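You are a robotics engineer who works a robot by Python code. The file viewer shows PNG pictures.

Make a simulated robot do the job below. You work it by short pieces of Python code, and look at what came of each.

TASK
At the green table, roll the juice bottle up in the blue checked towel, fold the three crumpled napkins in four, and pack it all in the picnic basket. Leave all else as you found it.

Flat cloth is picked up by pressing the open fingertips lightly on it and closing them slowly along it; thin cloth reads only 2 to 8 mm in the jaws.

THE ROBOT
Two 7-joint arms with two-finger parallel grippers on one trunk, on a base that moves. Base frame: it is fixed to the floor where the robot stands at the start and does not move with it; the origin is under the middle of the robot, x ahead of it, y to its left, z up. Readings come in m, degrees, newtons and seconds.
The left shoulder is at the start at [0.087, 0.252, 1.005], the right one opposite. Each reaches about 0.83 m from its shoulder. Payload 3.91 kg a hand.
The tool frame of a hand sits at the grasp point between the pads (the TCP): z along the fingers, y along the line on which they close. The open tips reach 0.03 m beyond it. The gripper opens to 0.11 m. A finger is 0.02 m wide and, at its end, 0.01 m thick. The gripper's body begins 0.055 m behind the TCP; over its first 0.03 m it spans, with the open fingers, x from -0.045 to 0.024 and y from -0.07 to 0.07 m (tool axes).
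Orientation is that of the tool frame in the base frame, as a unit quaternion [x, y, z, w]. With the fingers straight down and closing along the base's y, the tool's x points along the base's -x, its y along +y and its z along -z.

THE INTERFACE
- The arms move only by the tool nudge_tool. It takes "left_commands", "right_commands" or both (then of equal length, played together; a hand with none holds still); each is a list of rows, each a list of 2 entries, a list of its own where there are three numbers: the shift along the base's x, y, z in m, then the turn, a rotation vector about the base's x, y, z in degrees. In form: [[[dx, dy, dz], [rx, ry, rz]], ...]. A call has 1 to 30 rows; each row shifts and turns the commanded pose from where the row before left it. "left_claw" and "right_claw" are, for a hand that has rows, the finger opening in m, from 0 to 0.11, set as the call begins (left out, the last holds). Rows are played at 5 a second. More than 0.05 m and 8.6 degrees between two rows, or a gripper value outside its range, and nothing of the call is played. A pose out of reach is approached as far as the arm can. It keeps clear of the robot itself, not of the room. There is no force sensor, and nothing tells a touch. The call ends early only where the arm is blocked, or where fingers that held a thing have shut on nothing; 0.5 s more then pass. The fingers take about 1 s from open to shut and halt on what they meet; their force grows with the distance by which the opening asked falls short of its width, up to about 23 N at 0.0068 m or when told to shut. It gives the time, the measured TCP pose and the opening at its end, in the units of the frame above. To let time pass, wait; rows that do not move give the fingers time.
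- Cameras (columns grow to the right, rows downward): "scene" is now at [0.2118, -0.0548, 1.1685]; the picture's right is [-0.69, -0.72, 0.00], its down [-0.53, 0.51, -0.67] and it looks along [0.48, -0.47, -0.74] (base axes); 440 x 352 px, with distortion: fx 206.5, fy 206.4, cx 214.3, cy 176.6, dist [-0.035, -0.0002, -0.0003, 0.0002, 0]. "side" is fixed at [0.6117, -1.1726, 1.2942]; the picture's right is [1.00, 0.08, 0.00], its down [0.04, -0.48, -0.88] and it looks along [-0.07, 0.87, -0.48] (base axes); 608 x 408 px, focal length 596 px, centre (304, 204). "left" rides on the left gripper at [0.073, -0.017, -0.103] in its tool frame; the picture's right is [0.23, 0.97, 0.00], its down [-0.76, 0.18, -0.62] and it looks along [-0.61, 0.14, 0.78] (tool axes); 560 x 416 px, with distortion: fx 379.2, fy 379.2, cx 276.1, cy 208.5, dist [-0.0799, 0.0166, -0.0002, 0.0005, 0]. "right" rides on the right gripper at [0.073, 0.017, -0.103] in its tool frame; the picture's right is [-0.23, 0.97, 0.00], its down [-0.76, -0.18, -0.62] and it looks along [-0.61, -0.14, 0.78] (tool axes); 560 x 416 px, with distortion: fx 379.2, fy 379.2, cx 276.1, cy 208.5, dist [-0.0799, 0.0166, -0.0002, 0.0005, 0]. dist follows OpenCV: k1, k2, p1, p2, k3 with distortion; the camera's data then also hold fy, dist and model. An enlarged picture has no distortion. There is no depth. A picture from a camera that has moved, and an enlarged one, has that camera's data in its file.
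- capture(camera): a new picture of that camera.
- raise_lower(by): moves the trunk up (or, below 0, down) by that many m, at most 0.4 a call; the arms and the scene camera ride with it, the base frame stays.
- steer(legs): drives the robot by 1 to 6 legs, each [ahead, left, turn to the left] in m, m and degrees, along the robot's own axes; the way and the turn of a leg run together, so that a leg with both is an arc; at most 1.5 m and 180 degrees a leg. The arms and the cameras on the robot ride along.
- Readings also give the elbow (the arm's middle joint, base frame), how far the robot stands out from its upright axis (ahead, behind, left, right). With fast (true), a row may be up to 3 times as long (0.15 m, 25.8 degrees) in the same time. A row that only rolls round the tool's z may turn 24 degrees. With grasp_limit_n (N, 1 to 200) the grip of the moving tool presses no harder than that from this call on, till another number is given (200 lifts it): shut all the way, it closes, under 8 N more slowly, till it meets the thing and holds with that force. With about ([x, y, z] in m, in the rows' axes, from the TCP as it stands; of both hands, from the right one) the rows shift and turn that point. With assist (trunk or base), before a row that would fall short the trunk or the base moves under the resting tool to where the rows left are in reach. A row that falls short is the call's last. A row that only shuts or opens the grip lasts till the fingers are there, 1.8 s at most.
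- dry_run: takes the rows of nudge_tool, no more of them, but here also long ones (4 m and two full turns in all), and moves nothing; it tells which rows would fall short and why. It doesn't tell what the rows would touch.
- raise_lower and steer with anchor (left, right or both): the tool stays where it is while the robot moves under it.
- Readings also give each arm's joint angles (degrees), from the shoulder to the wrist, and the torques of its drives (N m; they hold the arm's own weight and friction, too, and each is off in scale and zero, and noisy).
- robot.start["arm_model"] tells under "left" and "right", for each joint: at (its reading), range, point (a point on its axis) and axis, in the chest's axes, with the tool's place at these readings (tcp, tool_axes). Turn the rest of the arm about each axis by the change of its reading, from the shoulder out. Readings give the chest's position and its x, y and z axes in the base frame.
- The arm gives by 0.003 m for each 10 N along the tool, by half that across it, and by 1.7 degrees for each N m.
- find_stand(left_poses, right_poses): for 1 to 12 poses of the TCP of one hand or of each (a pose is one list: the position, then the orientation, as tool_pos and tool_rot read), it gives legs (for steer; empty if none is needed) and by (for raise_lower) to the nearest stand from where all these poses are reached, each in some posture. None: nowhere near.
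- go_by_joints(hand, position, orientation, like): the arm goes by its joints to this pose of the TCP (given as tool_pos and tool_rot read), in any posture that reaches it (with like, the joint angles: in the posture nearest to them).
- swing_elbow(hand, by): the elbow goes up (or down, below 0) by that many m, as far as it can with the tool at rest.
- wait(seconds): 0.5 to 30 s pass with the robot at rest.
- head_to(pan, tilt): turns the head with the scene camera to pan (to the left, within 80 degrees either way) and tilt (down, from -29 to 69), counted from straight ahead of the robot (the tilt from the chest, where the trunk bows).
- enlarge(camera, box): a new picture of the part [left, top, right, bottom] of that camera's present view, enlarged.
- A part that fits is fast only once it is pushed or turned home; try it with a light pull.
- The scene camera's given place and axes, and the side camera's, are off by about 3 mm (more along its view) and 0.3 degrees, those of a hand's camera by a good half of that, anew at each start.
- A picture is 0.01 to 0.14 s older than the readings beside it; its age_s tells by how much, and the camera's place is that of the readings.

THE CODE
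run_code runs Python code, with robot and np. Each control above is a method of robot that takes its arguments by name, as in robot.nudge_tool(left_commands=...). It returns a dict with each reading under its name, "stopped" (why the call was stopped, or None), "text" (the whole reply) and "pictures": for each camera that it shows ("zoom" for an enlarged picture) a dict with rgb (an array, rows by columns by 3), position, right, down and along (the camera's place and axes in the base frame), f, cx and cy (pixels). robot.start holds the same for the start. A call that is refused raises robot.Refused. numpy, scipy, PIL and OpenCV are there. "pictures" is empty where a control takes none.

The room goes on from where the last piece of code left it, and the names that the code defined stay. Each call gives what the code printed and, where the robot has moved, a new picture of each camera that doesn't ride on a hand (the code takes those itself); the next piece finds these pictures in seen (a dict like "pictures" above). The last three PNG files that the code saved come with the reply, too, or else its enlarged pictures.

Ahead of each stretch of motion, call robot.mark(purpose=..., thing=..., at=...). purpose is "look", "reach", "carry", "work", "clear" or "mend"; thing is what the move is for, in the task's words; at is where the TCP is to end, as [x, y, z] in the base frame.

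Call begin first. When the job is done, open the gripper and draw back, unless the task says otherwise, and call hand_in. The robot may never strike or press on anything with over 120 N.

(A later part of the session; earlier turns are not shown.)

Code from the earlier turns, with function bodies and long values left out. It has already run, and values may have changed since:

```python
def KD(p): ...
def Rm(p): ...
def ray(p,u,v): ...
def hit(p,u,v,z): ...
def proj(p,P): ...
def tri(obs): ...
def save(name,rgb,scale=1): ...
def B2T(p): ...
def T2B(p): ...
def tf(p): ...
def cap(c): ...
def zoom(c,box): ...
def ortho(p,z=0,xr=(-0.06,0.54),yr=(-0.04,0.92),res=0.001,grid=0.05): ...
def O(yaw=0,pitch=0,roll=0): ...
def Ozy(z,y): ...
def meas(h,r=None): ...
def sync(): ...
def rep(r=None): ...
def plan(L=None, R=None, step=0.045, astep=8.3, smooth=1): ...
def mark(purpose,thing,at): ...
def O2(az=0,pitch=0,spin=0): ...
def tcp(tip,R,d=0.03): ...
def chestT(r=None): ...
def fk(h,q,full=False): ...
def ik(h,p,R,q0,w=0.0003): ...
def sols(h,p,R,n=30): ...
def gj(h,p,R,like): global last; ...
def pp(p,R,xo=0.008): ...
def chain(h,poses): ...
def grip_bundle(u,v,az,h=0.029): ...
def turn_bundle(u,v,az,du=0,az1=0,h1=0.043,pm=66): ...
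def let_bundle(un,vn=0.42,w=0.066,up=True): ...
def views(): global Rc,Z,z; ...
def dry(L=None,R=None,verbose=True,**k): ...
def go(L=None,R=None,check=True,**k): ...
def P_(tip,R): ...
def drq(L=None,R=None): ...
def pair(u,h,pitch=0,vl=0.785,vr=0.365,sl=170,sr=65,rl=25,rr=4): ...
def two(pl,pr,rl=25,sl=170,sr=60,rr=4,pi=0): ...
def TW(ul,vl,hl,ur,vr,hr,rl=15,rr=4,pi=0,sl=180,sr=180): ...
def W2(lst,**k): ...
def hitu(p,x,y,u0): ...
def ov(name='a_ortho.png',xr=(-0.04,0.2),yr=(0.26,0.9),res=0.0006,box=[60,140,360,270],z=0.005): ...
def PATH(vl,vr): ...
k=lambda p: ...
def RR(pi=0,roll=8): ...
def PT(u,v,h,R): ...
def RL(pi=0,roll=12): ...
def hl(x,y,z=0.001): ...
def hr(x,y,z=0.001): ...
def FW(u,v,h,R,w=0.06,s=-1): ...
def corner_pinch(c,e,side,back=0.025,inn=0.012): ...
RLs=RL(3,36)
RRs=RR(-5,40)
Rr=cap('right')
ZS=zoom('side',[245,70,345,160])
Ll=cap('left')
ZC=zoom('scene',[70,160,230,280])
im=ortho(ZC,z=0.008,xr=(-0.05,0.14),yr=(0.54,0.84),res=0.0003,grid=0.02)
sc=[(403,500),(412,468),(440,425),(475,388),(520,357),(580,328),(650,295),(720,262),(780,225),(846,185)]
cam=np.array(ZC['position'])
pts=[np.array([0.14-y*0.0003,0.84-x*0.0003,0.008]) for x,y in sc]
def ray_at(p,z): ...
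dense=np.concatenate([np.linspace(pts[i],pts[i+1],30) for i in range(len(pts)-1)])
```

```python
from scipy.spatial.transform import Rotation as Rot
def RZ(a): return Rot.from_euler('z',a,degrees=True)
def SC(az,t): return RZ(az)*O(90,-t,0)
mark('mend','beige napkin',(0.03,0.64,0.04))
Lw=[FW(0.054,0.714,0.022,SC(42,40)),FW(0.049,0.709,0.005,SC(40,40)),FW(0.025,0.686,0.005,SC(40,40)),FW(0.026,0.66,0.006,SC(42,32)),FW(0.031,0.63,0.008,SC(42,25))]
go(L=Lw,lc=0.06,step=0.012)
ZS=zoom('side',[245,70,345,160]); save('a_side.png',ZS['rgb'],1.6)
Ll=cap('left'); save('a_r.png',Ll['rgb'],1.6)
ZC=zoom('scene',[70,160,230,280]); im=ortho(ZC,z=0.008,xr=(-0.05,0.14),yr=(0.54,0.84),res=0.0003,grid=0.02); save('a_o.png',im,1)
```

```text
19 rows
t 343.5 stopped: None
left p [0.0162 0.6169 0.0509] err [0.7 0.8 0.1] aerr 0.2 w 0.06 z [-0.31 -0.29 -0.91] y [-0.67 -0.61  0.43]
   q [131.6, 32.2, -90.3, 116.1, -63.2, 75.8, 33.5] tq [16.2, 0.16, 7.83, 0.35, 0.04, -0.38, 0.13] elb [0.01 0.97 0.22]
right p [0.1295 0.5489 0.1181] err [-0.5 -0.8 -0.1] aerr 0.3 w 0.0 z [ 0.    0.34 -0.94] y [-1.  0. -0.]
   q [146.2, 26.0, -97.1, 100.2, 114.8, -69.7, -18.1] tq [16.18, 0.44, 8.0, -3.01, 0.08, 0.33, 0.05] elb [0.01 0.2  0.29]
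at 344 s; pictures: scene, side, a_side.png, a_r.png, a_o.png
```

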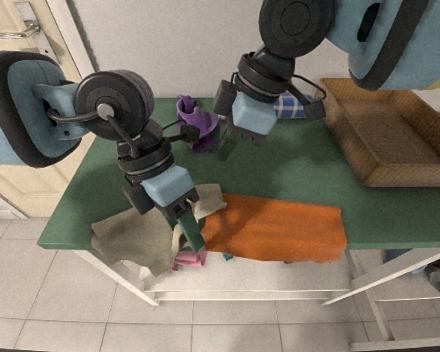

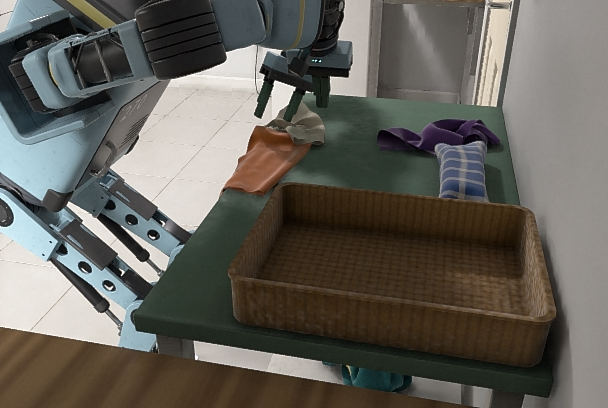

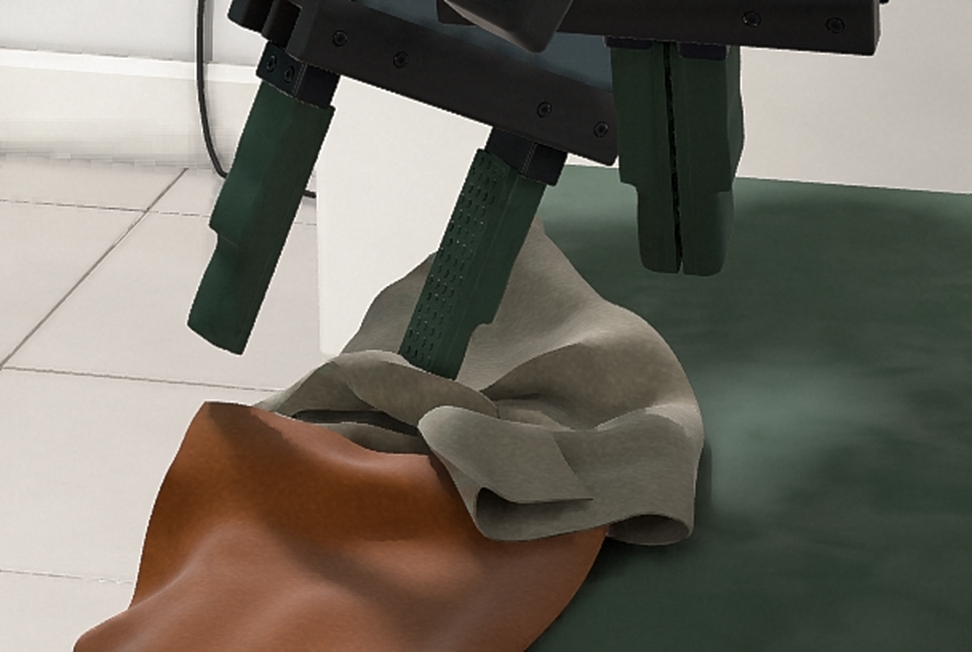

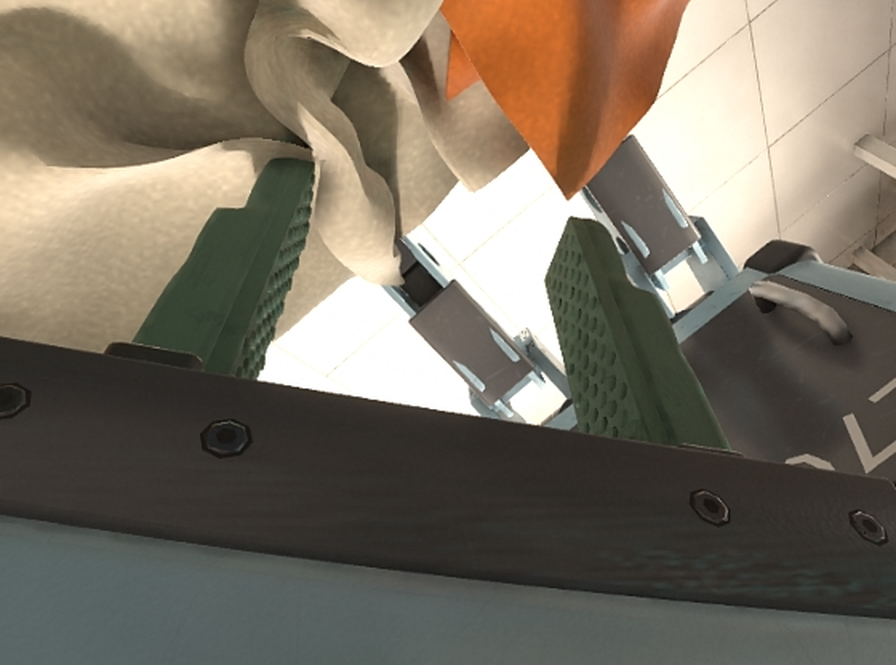

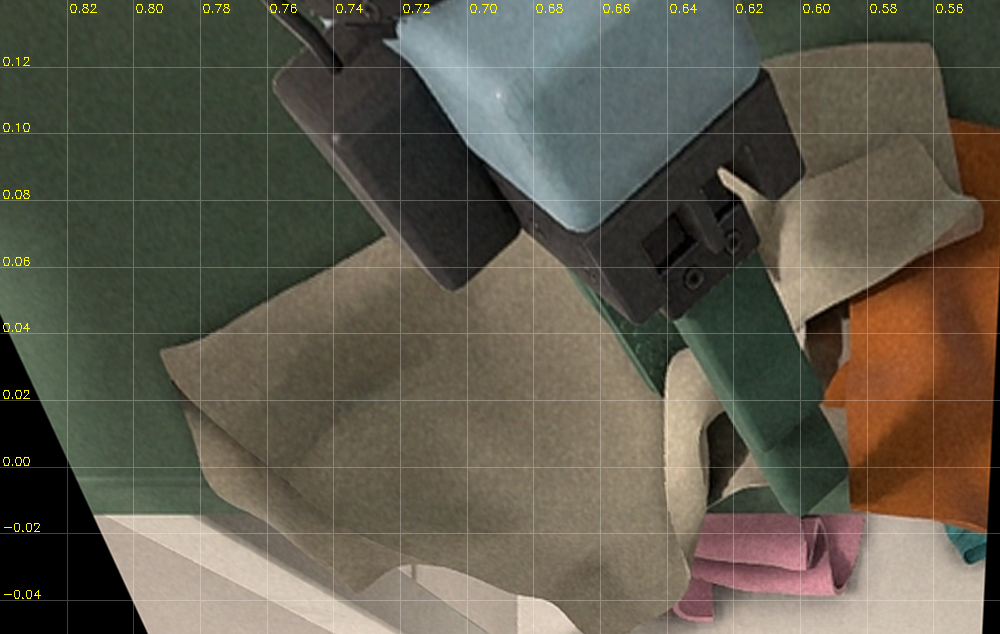

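```python
S=cap('scene'); save('a_scene.png',S['rgb'],2)
ov(xr=(-0.1,0.25),box=[60,140,360,290])
Rr=cap('right'); save('a_r.png',Rr['rgb'],1.6)
```

```text
at 344 s; pictures: a_scene.png, a_ortho.png, a_r.png
```

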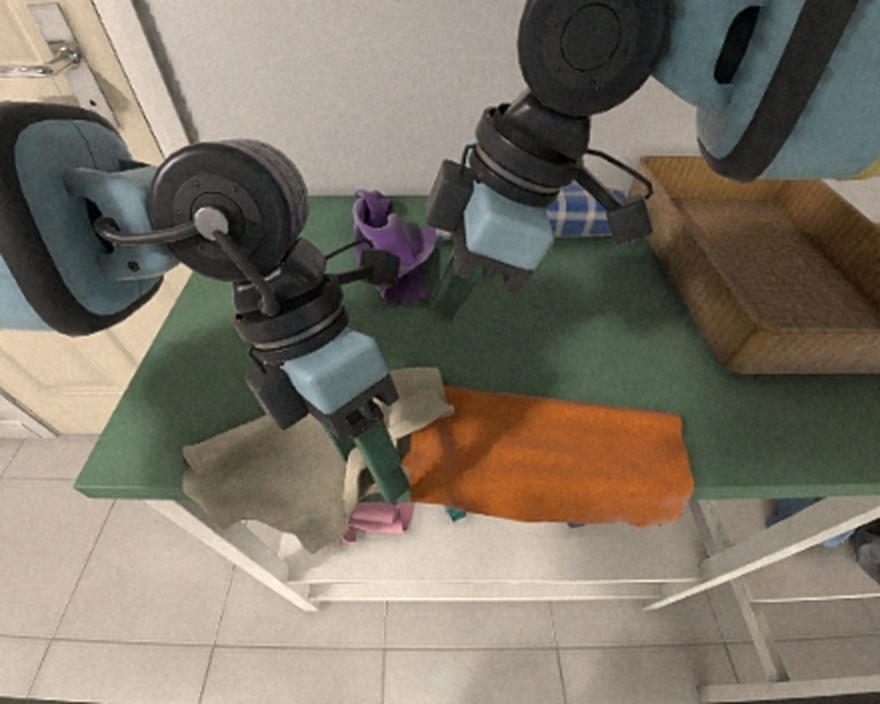

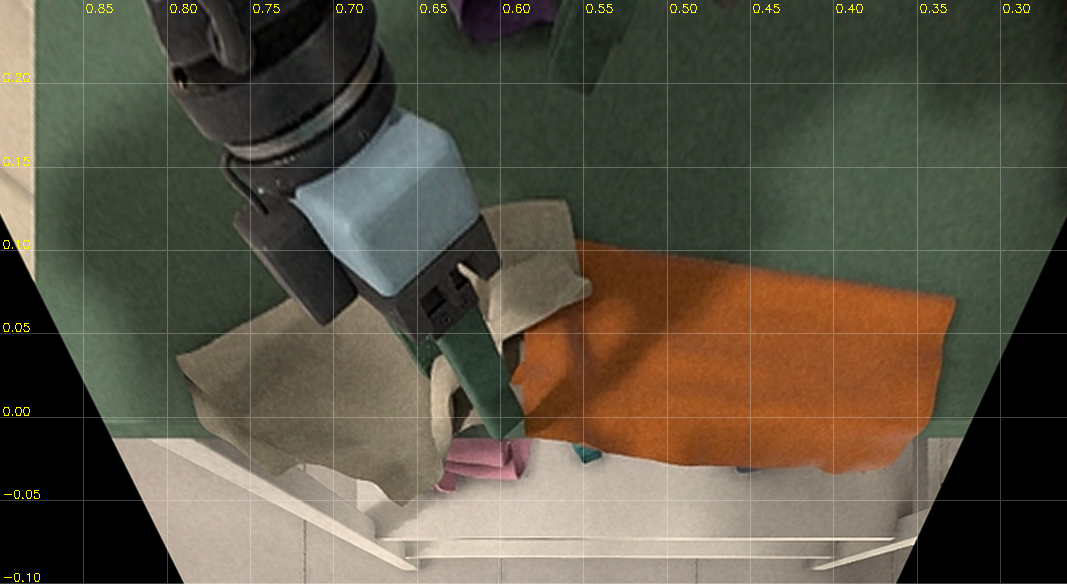

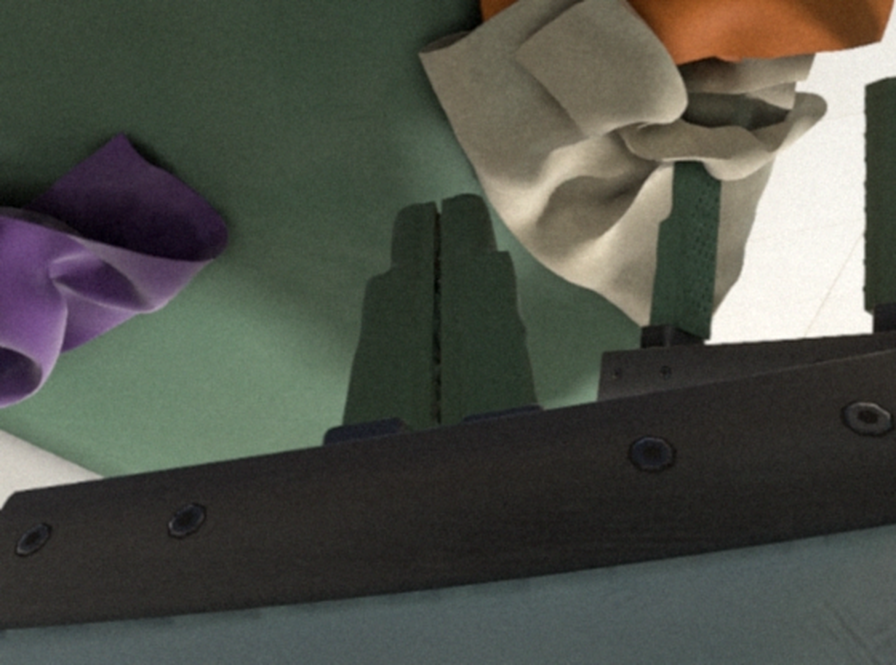

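```python
mark('mend','orange and beige napkins',(0.06,0.39,0.03))
go(R=[PT(0.08,0.42,0.05,RR(0,5)),PT(0.064,0.39,0.02,RR(0,0)),PT(0.064,0.39,0.0025,RR(0,0))],step=0.035)
Lw=[FW(0.036,0.645,0.016,SC(42,25)),FW(0.045,0.67,0.05,SC(35,18)),PT(0.04,0.735,0.04,O(110,0,-4))]
go(L=Lw,step=0.025)
ov(xr=(-0.1,0.25),box=[60,140,360,290])
Ll=cap('left'); Rr=cap('right'); save('a_r.png',np.hstack([Ll['rgb'],Rr['rgb']]),1.2)
```

```text
8 rows
t 345.8 stopped: None
left p [0.0155 0.6168 0.051 ] err [-0.   0.7  0.2] aerr 0.1 w 0.06 z [-0.31 -0.28 -0.91] y [-0.67 -0.61  0.42]
   q [131.7, 32.2, -90.2, 116.2, -63.1, 75.9, 33.6] tq [15.83, 0.16, 7.9, -0.08, 0.06, -0.46, 0.11] elb [0.01 0.97 0.22]
right p [0.0634 0.3892 0.0338] err [-0.6 -0.8  1.3] aerr 0.3 w 0.0 z [ 0.  0. -1.] y [-1. -0. -0.]
   q [148.1, 44.9, -108.8, 124.0, 101.8, -79.1, -14.6] tq [12.04, -2.11, 6.12, -2.38, -0.13, 0.05, 0.06] elb [-0.04  0.1   0.27]
7 rows
t 347.9 stopped: None
left p [0.0398 0.7377 0.0707] err [-0.2  0.6  0.8] aerr 0.2 w 0.06 z [-0.   -0.07 -1.  ] y [-0.94 -0.34  0.02]
   q [138.8, 47.7, -89.9, 127.3, -76.2, 88.6, 9.9] tq [14.28, 0.53, 7.32, -0.37, -0.27, -0.37, 0.22] elb [-0.04  1.05  0.24]
right p [0.0636 0.3892 0.0338] err [-0.4 -0.8  1.3] aerr 0.3 w 0.0 z [ 0.  0. -1.] y [-1. -0. -0.]
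   q [148.3, 44.9, -108.7, 124.0, 102.0, -79.2, -14.6] tq [12.3, -2.17, 5.99, -2.28, -0.11, -0.13, 0.06] elb [-0.04  0.1   0.27]
at 348 s; pictures: scene, side, a_ortho.png, a_r.png
```

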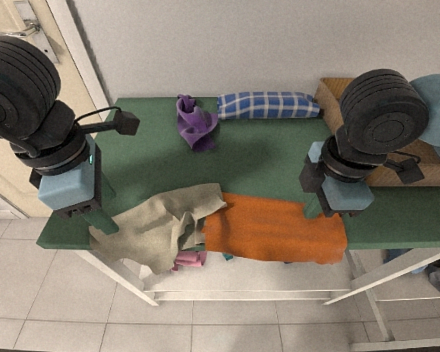

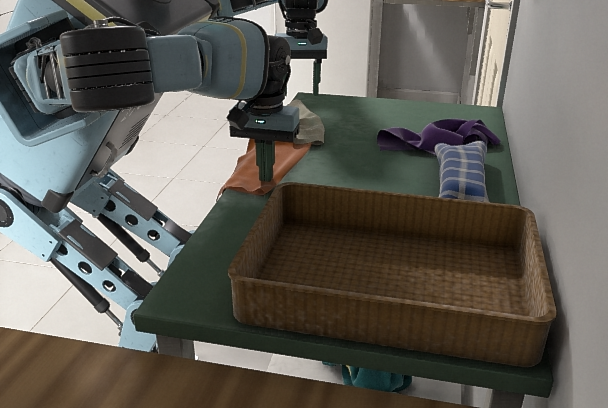

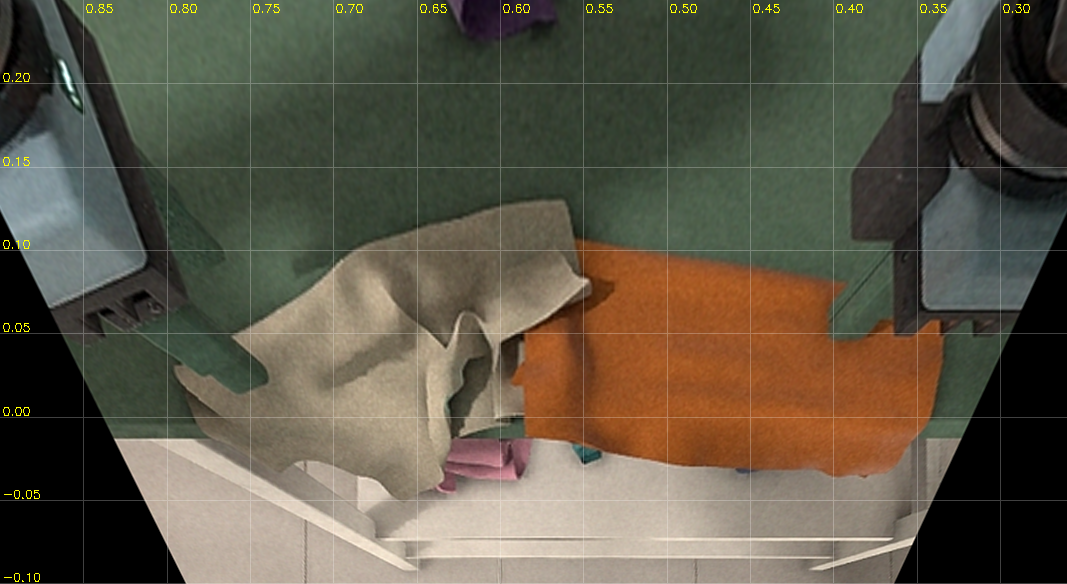

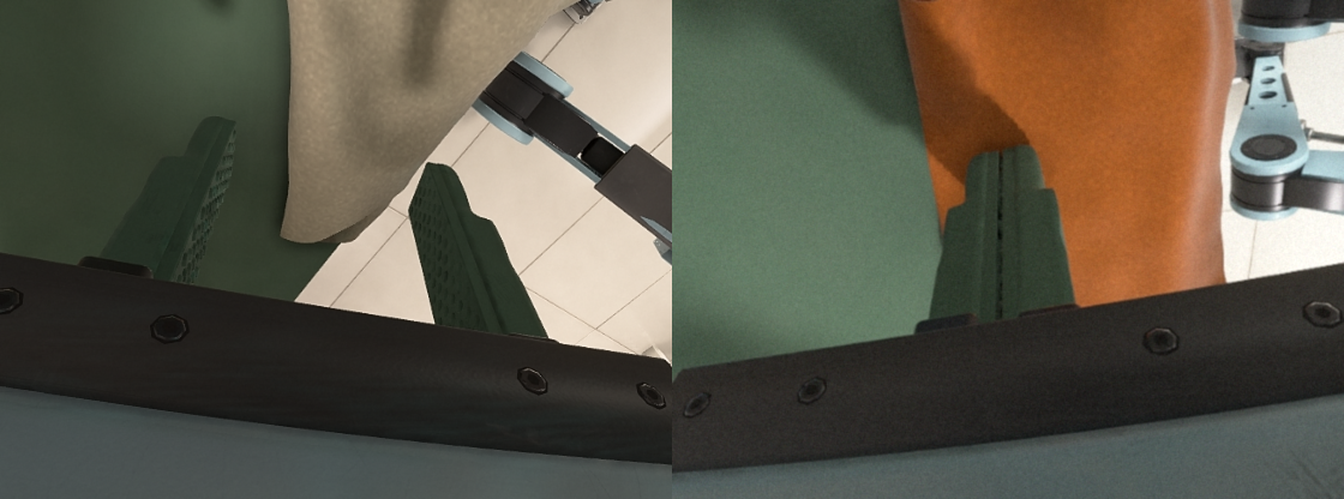

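```python
Rl=O(110,0,0)
go(L=[PT(0.037,0.744,0.03,Rl),PT(0.036,0.745,0.016,Rl),None,PT(0.036,0.745,0.0012,Rl)],lc=0.0,step=0.012,quiet=True)
mark('mend','orange and beige napkins',(0.125,0.58,0.03))
go(L=[PT(0.075,0.762,0.0012,O(102,0,0)),PT(0.122,0.772,0.0012,O(94,0,0))],R=[PT(0.096,0.387,0.002,O(94,0,0)),PT(0.128,0.386,0.002,O(96,0,0))],step=0.012)
ov(xr=(-0.1,0.25),box=[60,140,360,290])
ZS=zoom('side',[205,70,385,210]); save('a_side.png',ZS['rgb'],1.6)
```

```text
9 rows
t 352.1 stopped: None
left p [0.1219 0.7723 0.0317] err [-0.1  0.3  0.5] aerr 0.4 w 0.0 z [-0.  0. -1.] y [-1.   -0.08  0.  ]
   q [133.5, 45.9, -93.9, 111.6, -83.9, 89.8, -20.2] tq [15.25, -0.09, 7.43, 1.03, -0.41, -0.38, 0.2] elb [-0.03  1.04  0.22]
right p [0.1265 0.3855 0.0337] err [-1.5 -0.5  1.7] aerr 0.3 w 0.0 z [ 0. -0. -1.] y [-0.99 -0.1  -0.  ]
   q [145.3, 41.0, -108.4, 110.2, 102.2, -80.4, -29.9] tq [13.4, -1.44, 6.41, -2.5, -0.31, 0.1, 0.02] elb [-0.02  0.12  0.27]
at 352 s; pictures: scene, side, a_ortho.png, a_side.png
```

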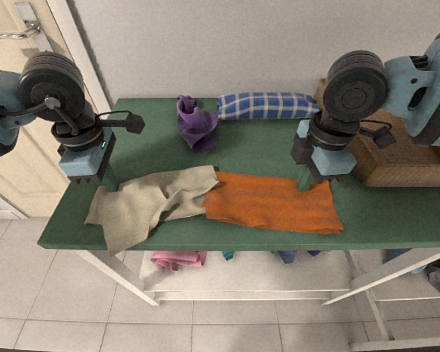

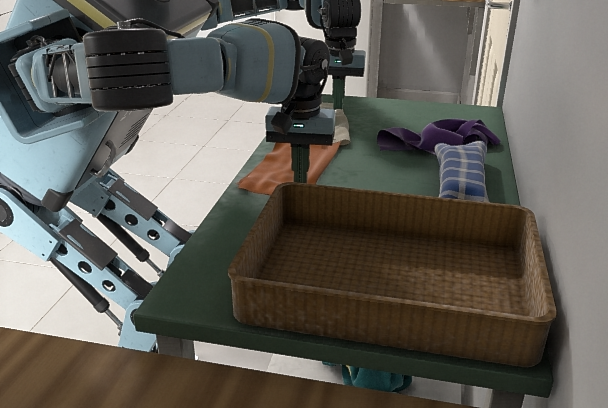

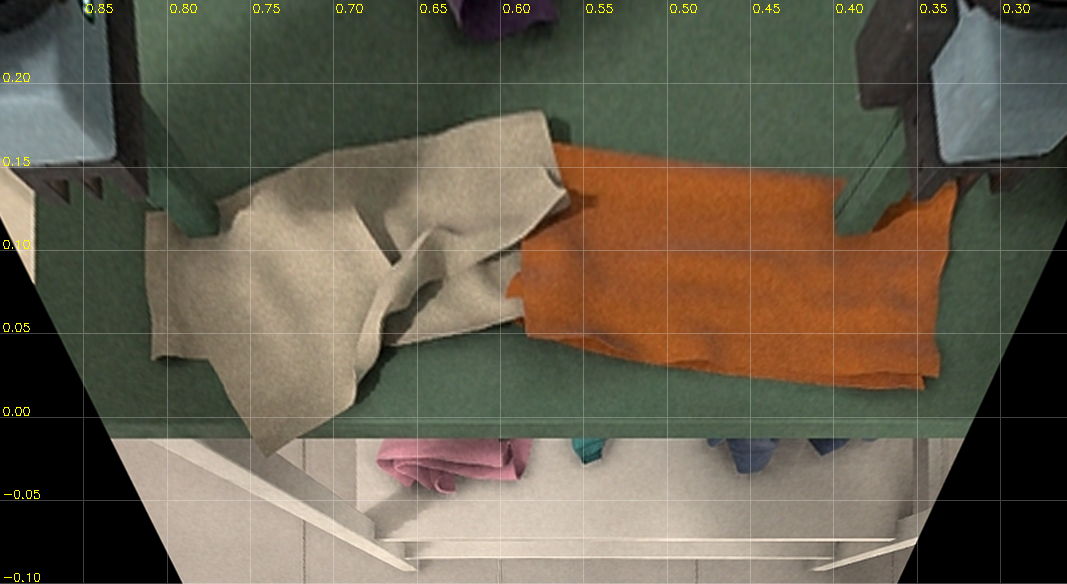

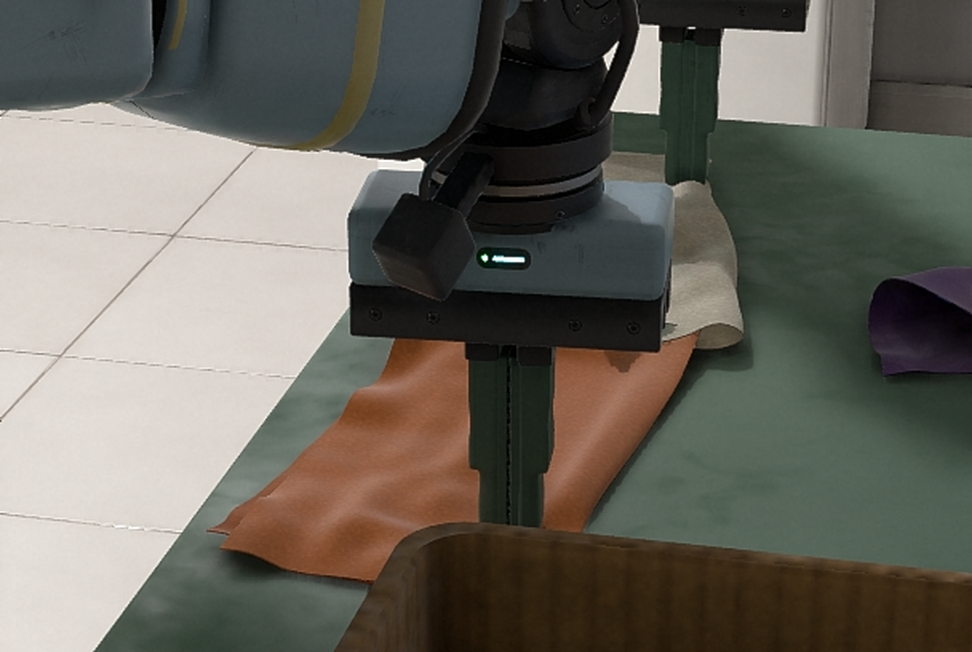

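```python
mark('mend','beige napkin',(0.012,0.722,0.06))
go(L=[PT(0.115,0.77,0.04,O(105,0,0)),PT(0.02,0.724,0.055,O(180,0,0))],R=[PT(0.128,0.39,0.04,O(95,0,2)),PT(0.14,0.54,0.085,RR(0,15))],lc=0.044,step=0.035)
Ll=cap('left'); im=ortho(Ll,z=0.002,xr=(-0.05,0.1),yr=(0.62,0.84),res=0.0003,grid=0.02); save('a_o.png',im,1)
Rr=cap('right'); save('a_r.png',Rr['rgb'],1.6)
```

```text
12 rows
t 354.9 stopped: None
left p [0.0203 0.7246 0.0848] err [ 0.3  0.6 -0.2] aerr 0.4 w 0.0444 z [ 0. -0. -1.] y [ 0.01 -1.    0.  ]
   q [146.0, 43.4, -94.2, 129.2, -72.5, 88.3, 85.4] tq [14.1, -0.75, 7.06, -0.26, -0.15, -0.1, 0.22] elb [-0.04  1.03  0.28]
right p [0.1394 0.5321 0.114 ] err [-0.6 -0.1  0. ] aerr 0.1 w 0.0 z [ 0.    0.26 -0.97] y [-1.  0. -0.]
   q [147.4, 25.2, -99.0, 97.8, 114.7, -74.1, -20.0] tq [17.26, 0.73, 8.19, -2.87, 0.09, 0.17, 0.09] elb [0.01 0.2  0.3 ]
at 355 s; pictures: scene, side, a_o.png, a_r.png
```

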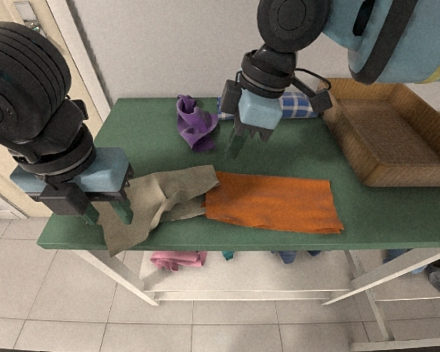

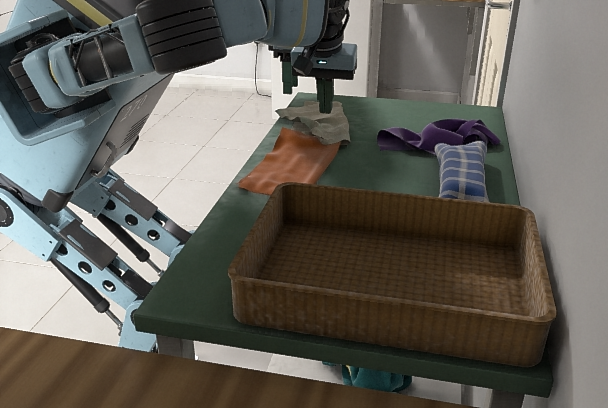

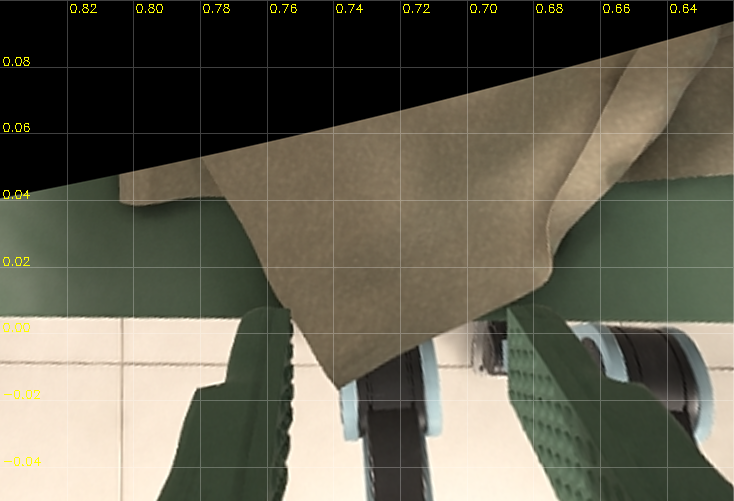

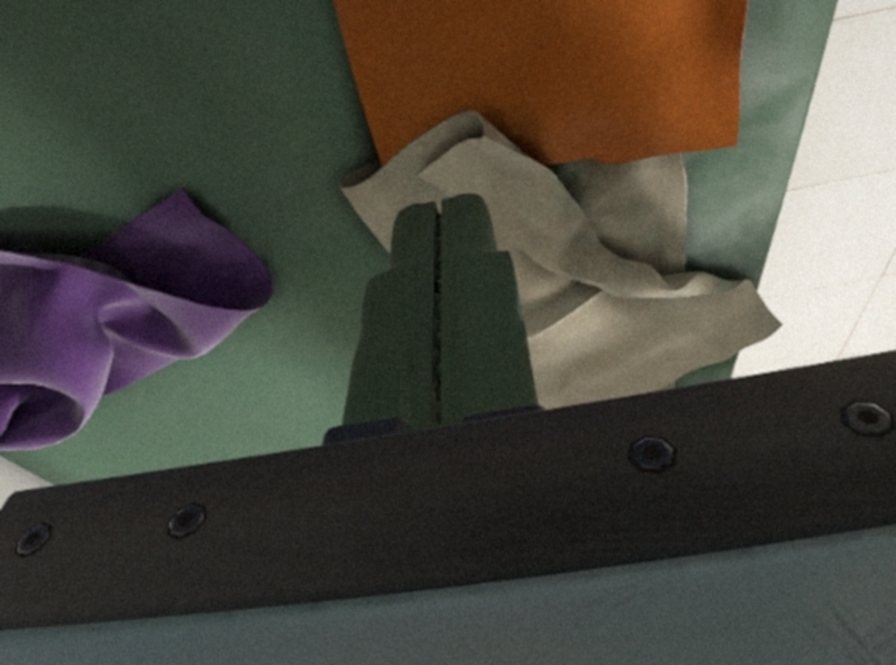

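```python
Rv=O(180,0,0)
go(L=[PT(0.013,0.727,0.015,Rv),PT(0.013,0.727,-0.0012,Rv)],step=0.02,quiet=True)
go(L=[None],lc=0,grasp_limit_n=7.5)
Ll=cap('left'); save('a_r.png',Ll['rgb'],1.4)
```

```text
1 rows
t 359.4 stopped: None
left p [0.0138 0.7271 0.0313] err [0.8 0.1 2.5] aerr 0.5 w 0.0023 z [ 0.   -0.01 -1.  ] y [ 0.   -1.    0.01]
   q [140.2, 44.3, -98.7, 132.8, -81.1, 83.8, 87.3] tq [11.86, 0.69, 5.68, 0.67, -0.41, 0.04, 0.1] elb [-0.03  1.03  0.25]
right p [0.1391 0.5313 0.1142] err [-0.9 -1.   0.2] aerr 0.1 w 0.0 z [ 0.    0.26 -0.97] y [-1.  0. -0.]
   q [147.3, 25.3, -99.1, 97.9, 114.5, -73.9, -20.1] tq [16.75, 0.28, 8.51, -3.19, 0.16, 0.19, 0.03] elb [0.01 0.2  0.3 ]
at 360 s; pictures: scene, side, a_r.png
```

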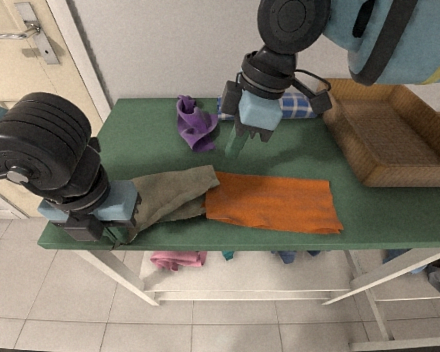

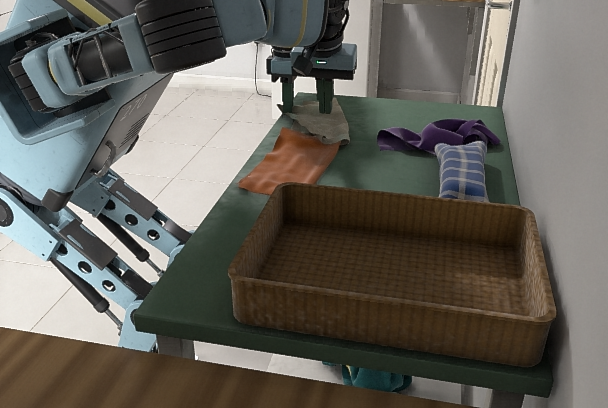

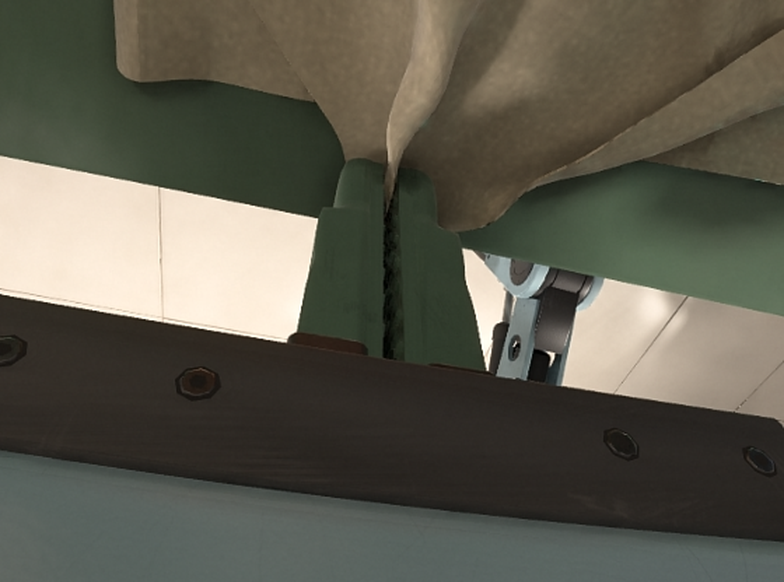

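```python
go(L=[PT(0.04,0.748,0.05,O(168,-8,0)),PT(0.085,0.77,0.085,O(155,-15,-4)),PT(0.115,0.778,0.098,O(150,-20,-6))],grasp_limit_n=20,step=0.02)
ov(xr=(-0.05,0.25),box=[60,140,360,290])
ZS=zoom('side',[225,50,385,180]); save('a_side.png',ZS['rgb'],1.6)
Rr=cap('right'); save('a_r.png',Rr['rgb'],1.6)
```

```text
10 rows
t 362.0 stopped: None
left p [0.1261 0.7809 0.126 ] err [ 0.8 -0.  -0. ] aerr 0.1 w 0.0023 z [-0.34 -0.1  -0.93] y [-0.47 -0.84  0.26]
   q [139.7, 41.3, -90.2, 92.0, -58.9, 106.0, 24.9] tq [17.61, -0.44, 7.79, 0.05, 0.06, -0.16, 0.1] elb [-0.02  1.02  0.25]
right p [0.1395 0.5314 0.1141] err [-0.5 -0.8  0.1] aerr 0.1 w 0.0 z [ 0.    0.26 -0.97] y [-1.  0. -0.]
   q [147.4, 25.3, -99.0, 97.9, 114.6, -74.0, -20.1] tq [16.74, -0.41, 8.36, -3.54, 0.12, 0.11, 0.04] elb [0.01 0.2  0.3 ]
at 362 s; pictures: scene, side, a_ortho.png, a_side.png, a_r.png
```

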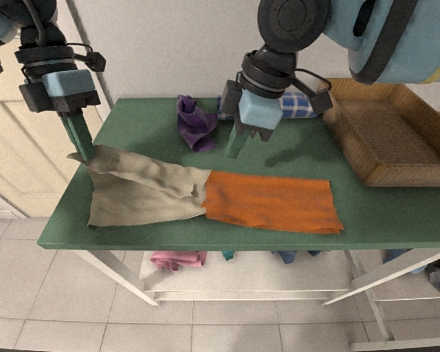

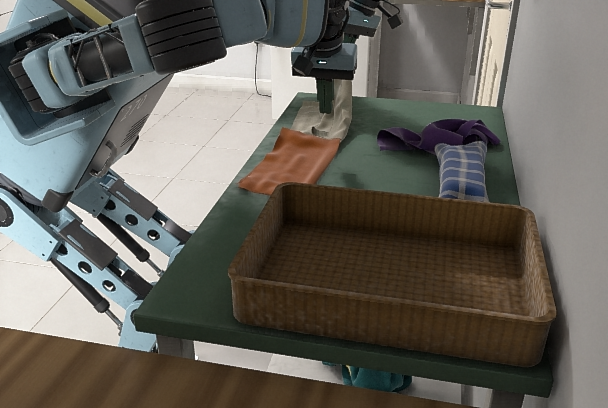

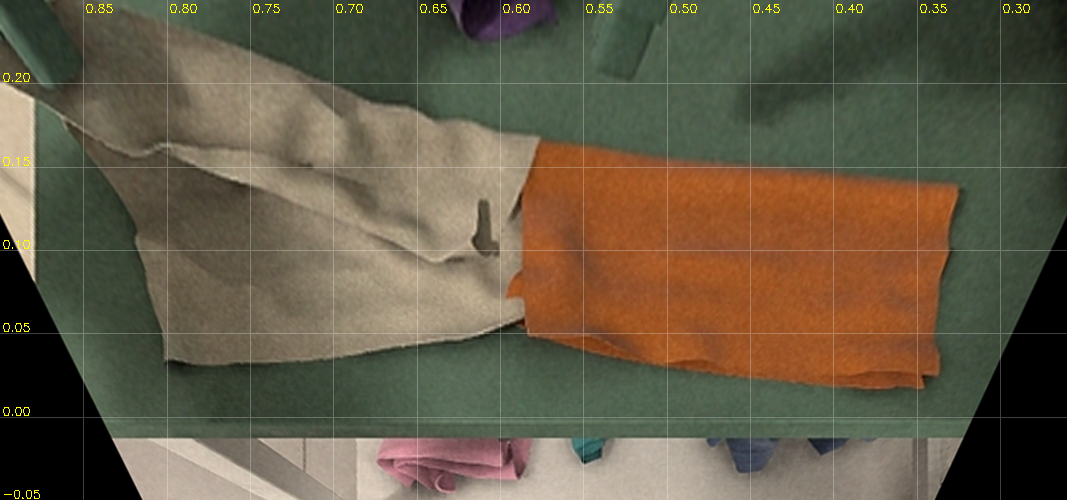

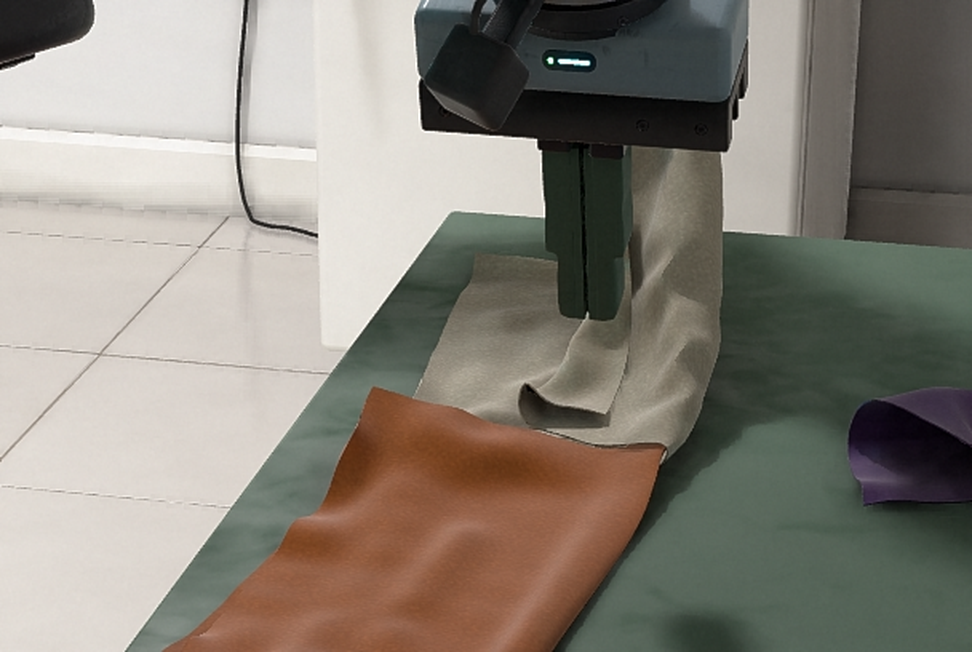

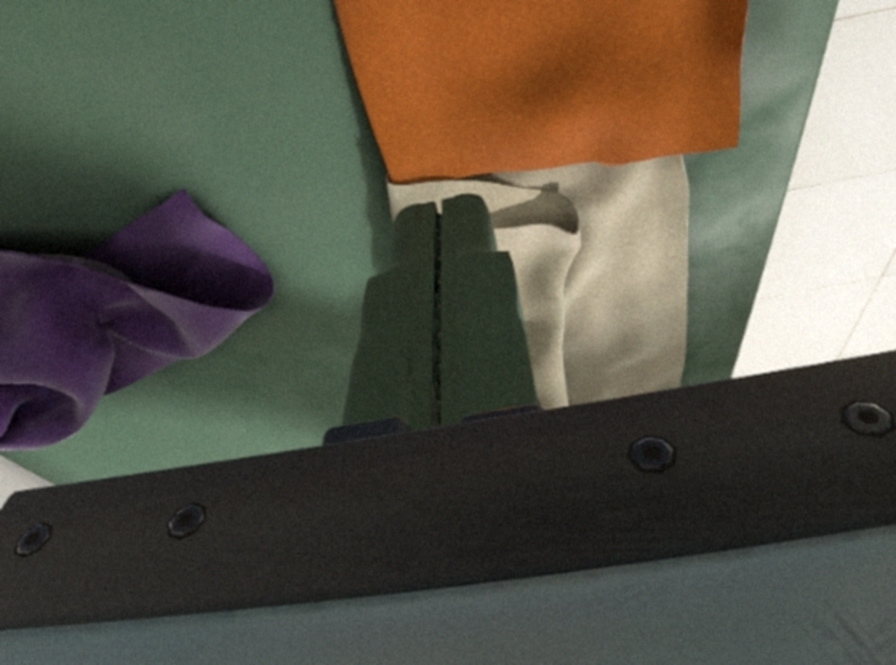

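```python
ZS=zoom('side',[295,110,355,150]); save('a_side.png',ZS['rgb'],1.6)
ZC=zoom('scene',[165,160,230,212]); save('a_scene.png',ZC['rgb'],2)
ZR=zoom('right',[220,80,400,214]); save('a_r.png',ZR['rgb'],1.6)
```

```text
at 362 s; pictures: a_side.png, a_scene.png, a_r.png
```

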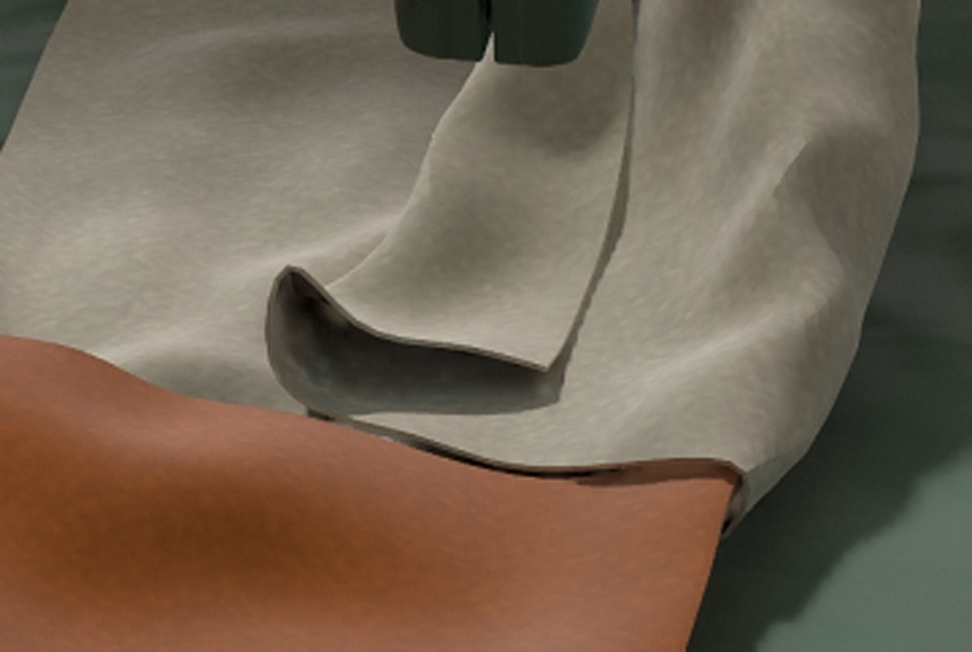

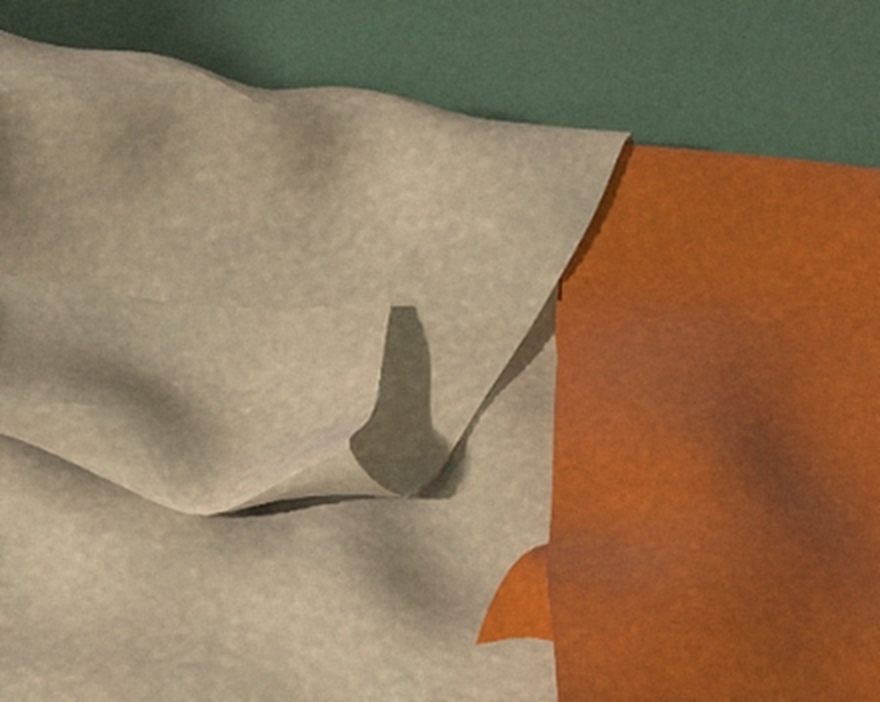

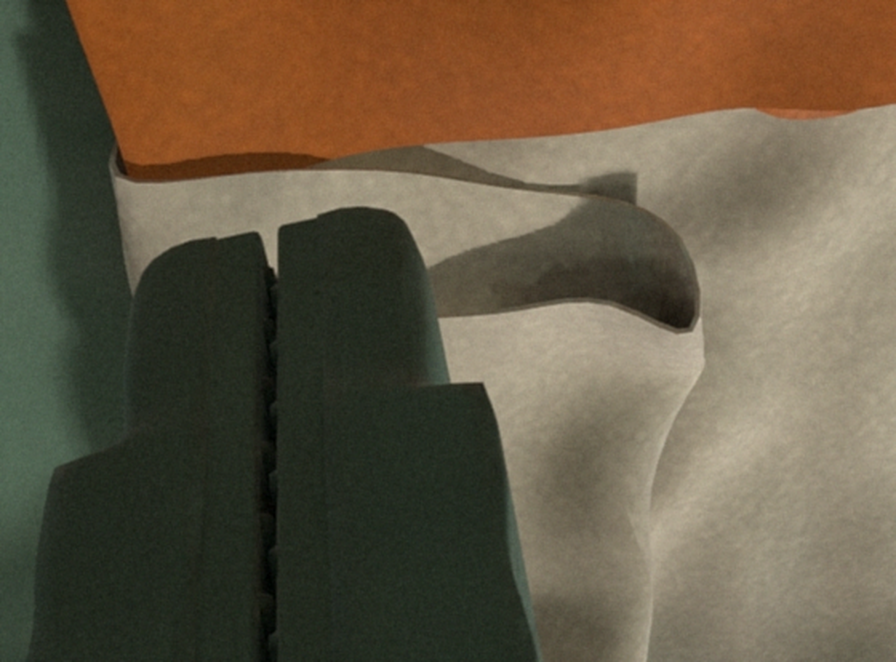

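```python
print('crest',tri([(ZS,290/1.6,268/1.6),(ZR,685/1.6,330/1.6),(ZC,350/2,440/2)]))
print('crest S+R',tri([(ZS,290/1.6,268/1.6),(ZR,685/1.6,330/1.6)]))
print('crest C+R',tri([(ZC,350/2,440/2),(ZR,685/1.6,330/1.6)]))
print('corner',tri([(ZS,548/1.6,368/1.6),(ZC,391/2,307/2)]))
print('front',tri([(ZS,268/1.6,335/1.6),(ZR,697/1.6,270/1.6)]))
for z in (0.02,0.025,0.03): print(z,np.round(hit(ZR,685/1.6,330/1.6,z),4),np.round(hit(ZR,652/1.6,500/1.6,z-0.012),4),np.round(hit(ZC,200/2,514/2,z-0.012),4))
print('or corner',np.round(hit(ZC,478/2,643/2,0.012),4))
```

```text
crest (array([0.0973, 0.6154, 0.0202]), array([0.0026, 0.0011, 0.002 ]))
crest S+R (array([0.0991, 0.6097, 0.0246]), array([0.001, 0.001]))
crest C+R (array([0.097 , 0.6155, 0.018 ]), array([0.0005, 0.0005]))
corner (array([0.1306, 0.6132, 0.0103]), array([0.0031, 0.0031]))
front (array([0.0962, 0.6084, 0.0158]), array([0.0013, 0.0013]))
0.02 [0.0975 0.6141 0.02  ] [0.1026 0.6621 0.008 ] [0.0904 0.6375 0.008 ]
0.025 [0.0982 0.6089 0.025 ] [0.1031 0.656  0.013 ] [0.087  0.6365 0.013 ]
0.03 [0.0989 0.6038 0.03  ] [0.1036 0.6499 0.018 ] [0.0837 0.6354 0.018 ]
or corner [0.0662 0.5957 0.012 ]
at 362 s; pictures: none, as the robot has not moved
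```

```python
mark('mend','beige napkin',(0.1,0.619,0.04))
go(R=[PT(0.105,0.612,0.045,RR(0,6)),PT(0.101,0.619,0.008,RR(0,3))],rc=0.026,step=0.025,quiet=True)
go(R=[None],rc=0,grasp_limit_n=7.5)
ZS=zoom('side',[285,100,365,153]); save('a_side.png',ZS['rgb'],1.6)
ZC=zoom('scene',[150,150,240,222]); save('a_scene.png',ZC['rgb'],2)
Rr=cap('right'); save('a_r.png',Rr['rgb'],1.6)
```

```text
1 rows
t 365.4 stopped: None
left p [0.1258 0.7809 0.1257] err [ 0.5 -0.1 -0.3] aerr 0.2 w 0.0023 z [-0.34 -0.1  -0.93] y [-0.47 -0.85  0.26]
   q [139.7, 41.3, -90.3, 92.1, -58.9, 105.9, 25.1] tq [17.85, -0.78, 8.08, -0.84, 0.04, -0.14, 0.14] elb [-0.02  1.02  0.25]
right p [0.1013 0.6166 0.0377] err [ 0.3 -0.9 -0.3] aerr 0.2 w 0.003 z [ 0.    0.06 -1.  ] y [-1.  0. -0.]
   q [144.9, 6.2, -105.0, 93.8, 109.4, -73.5, -7.1] tq [17.0, 1.89, 7.66, -3.39, 0.15, -0.2, 0.07] elb [0.04 0.31 0.29]
at 366 s; pictures: scene, side, a_side.png, a_scene.png, a_r.png
```

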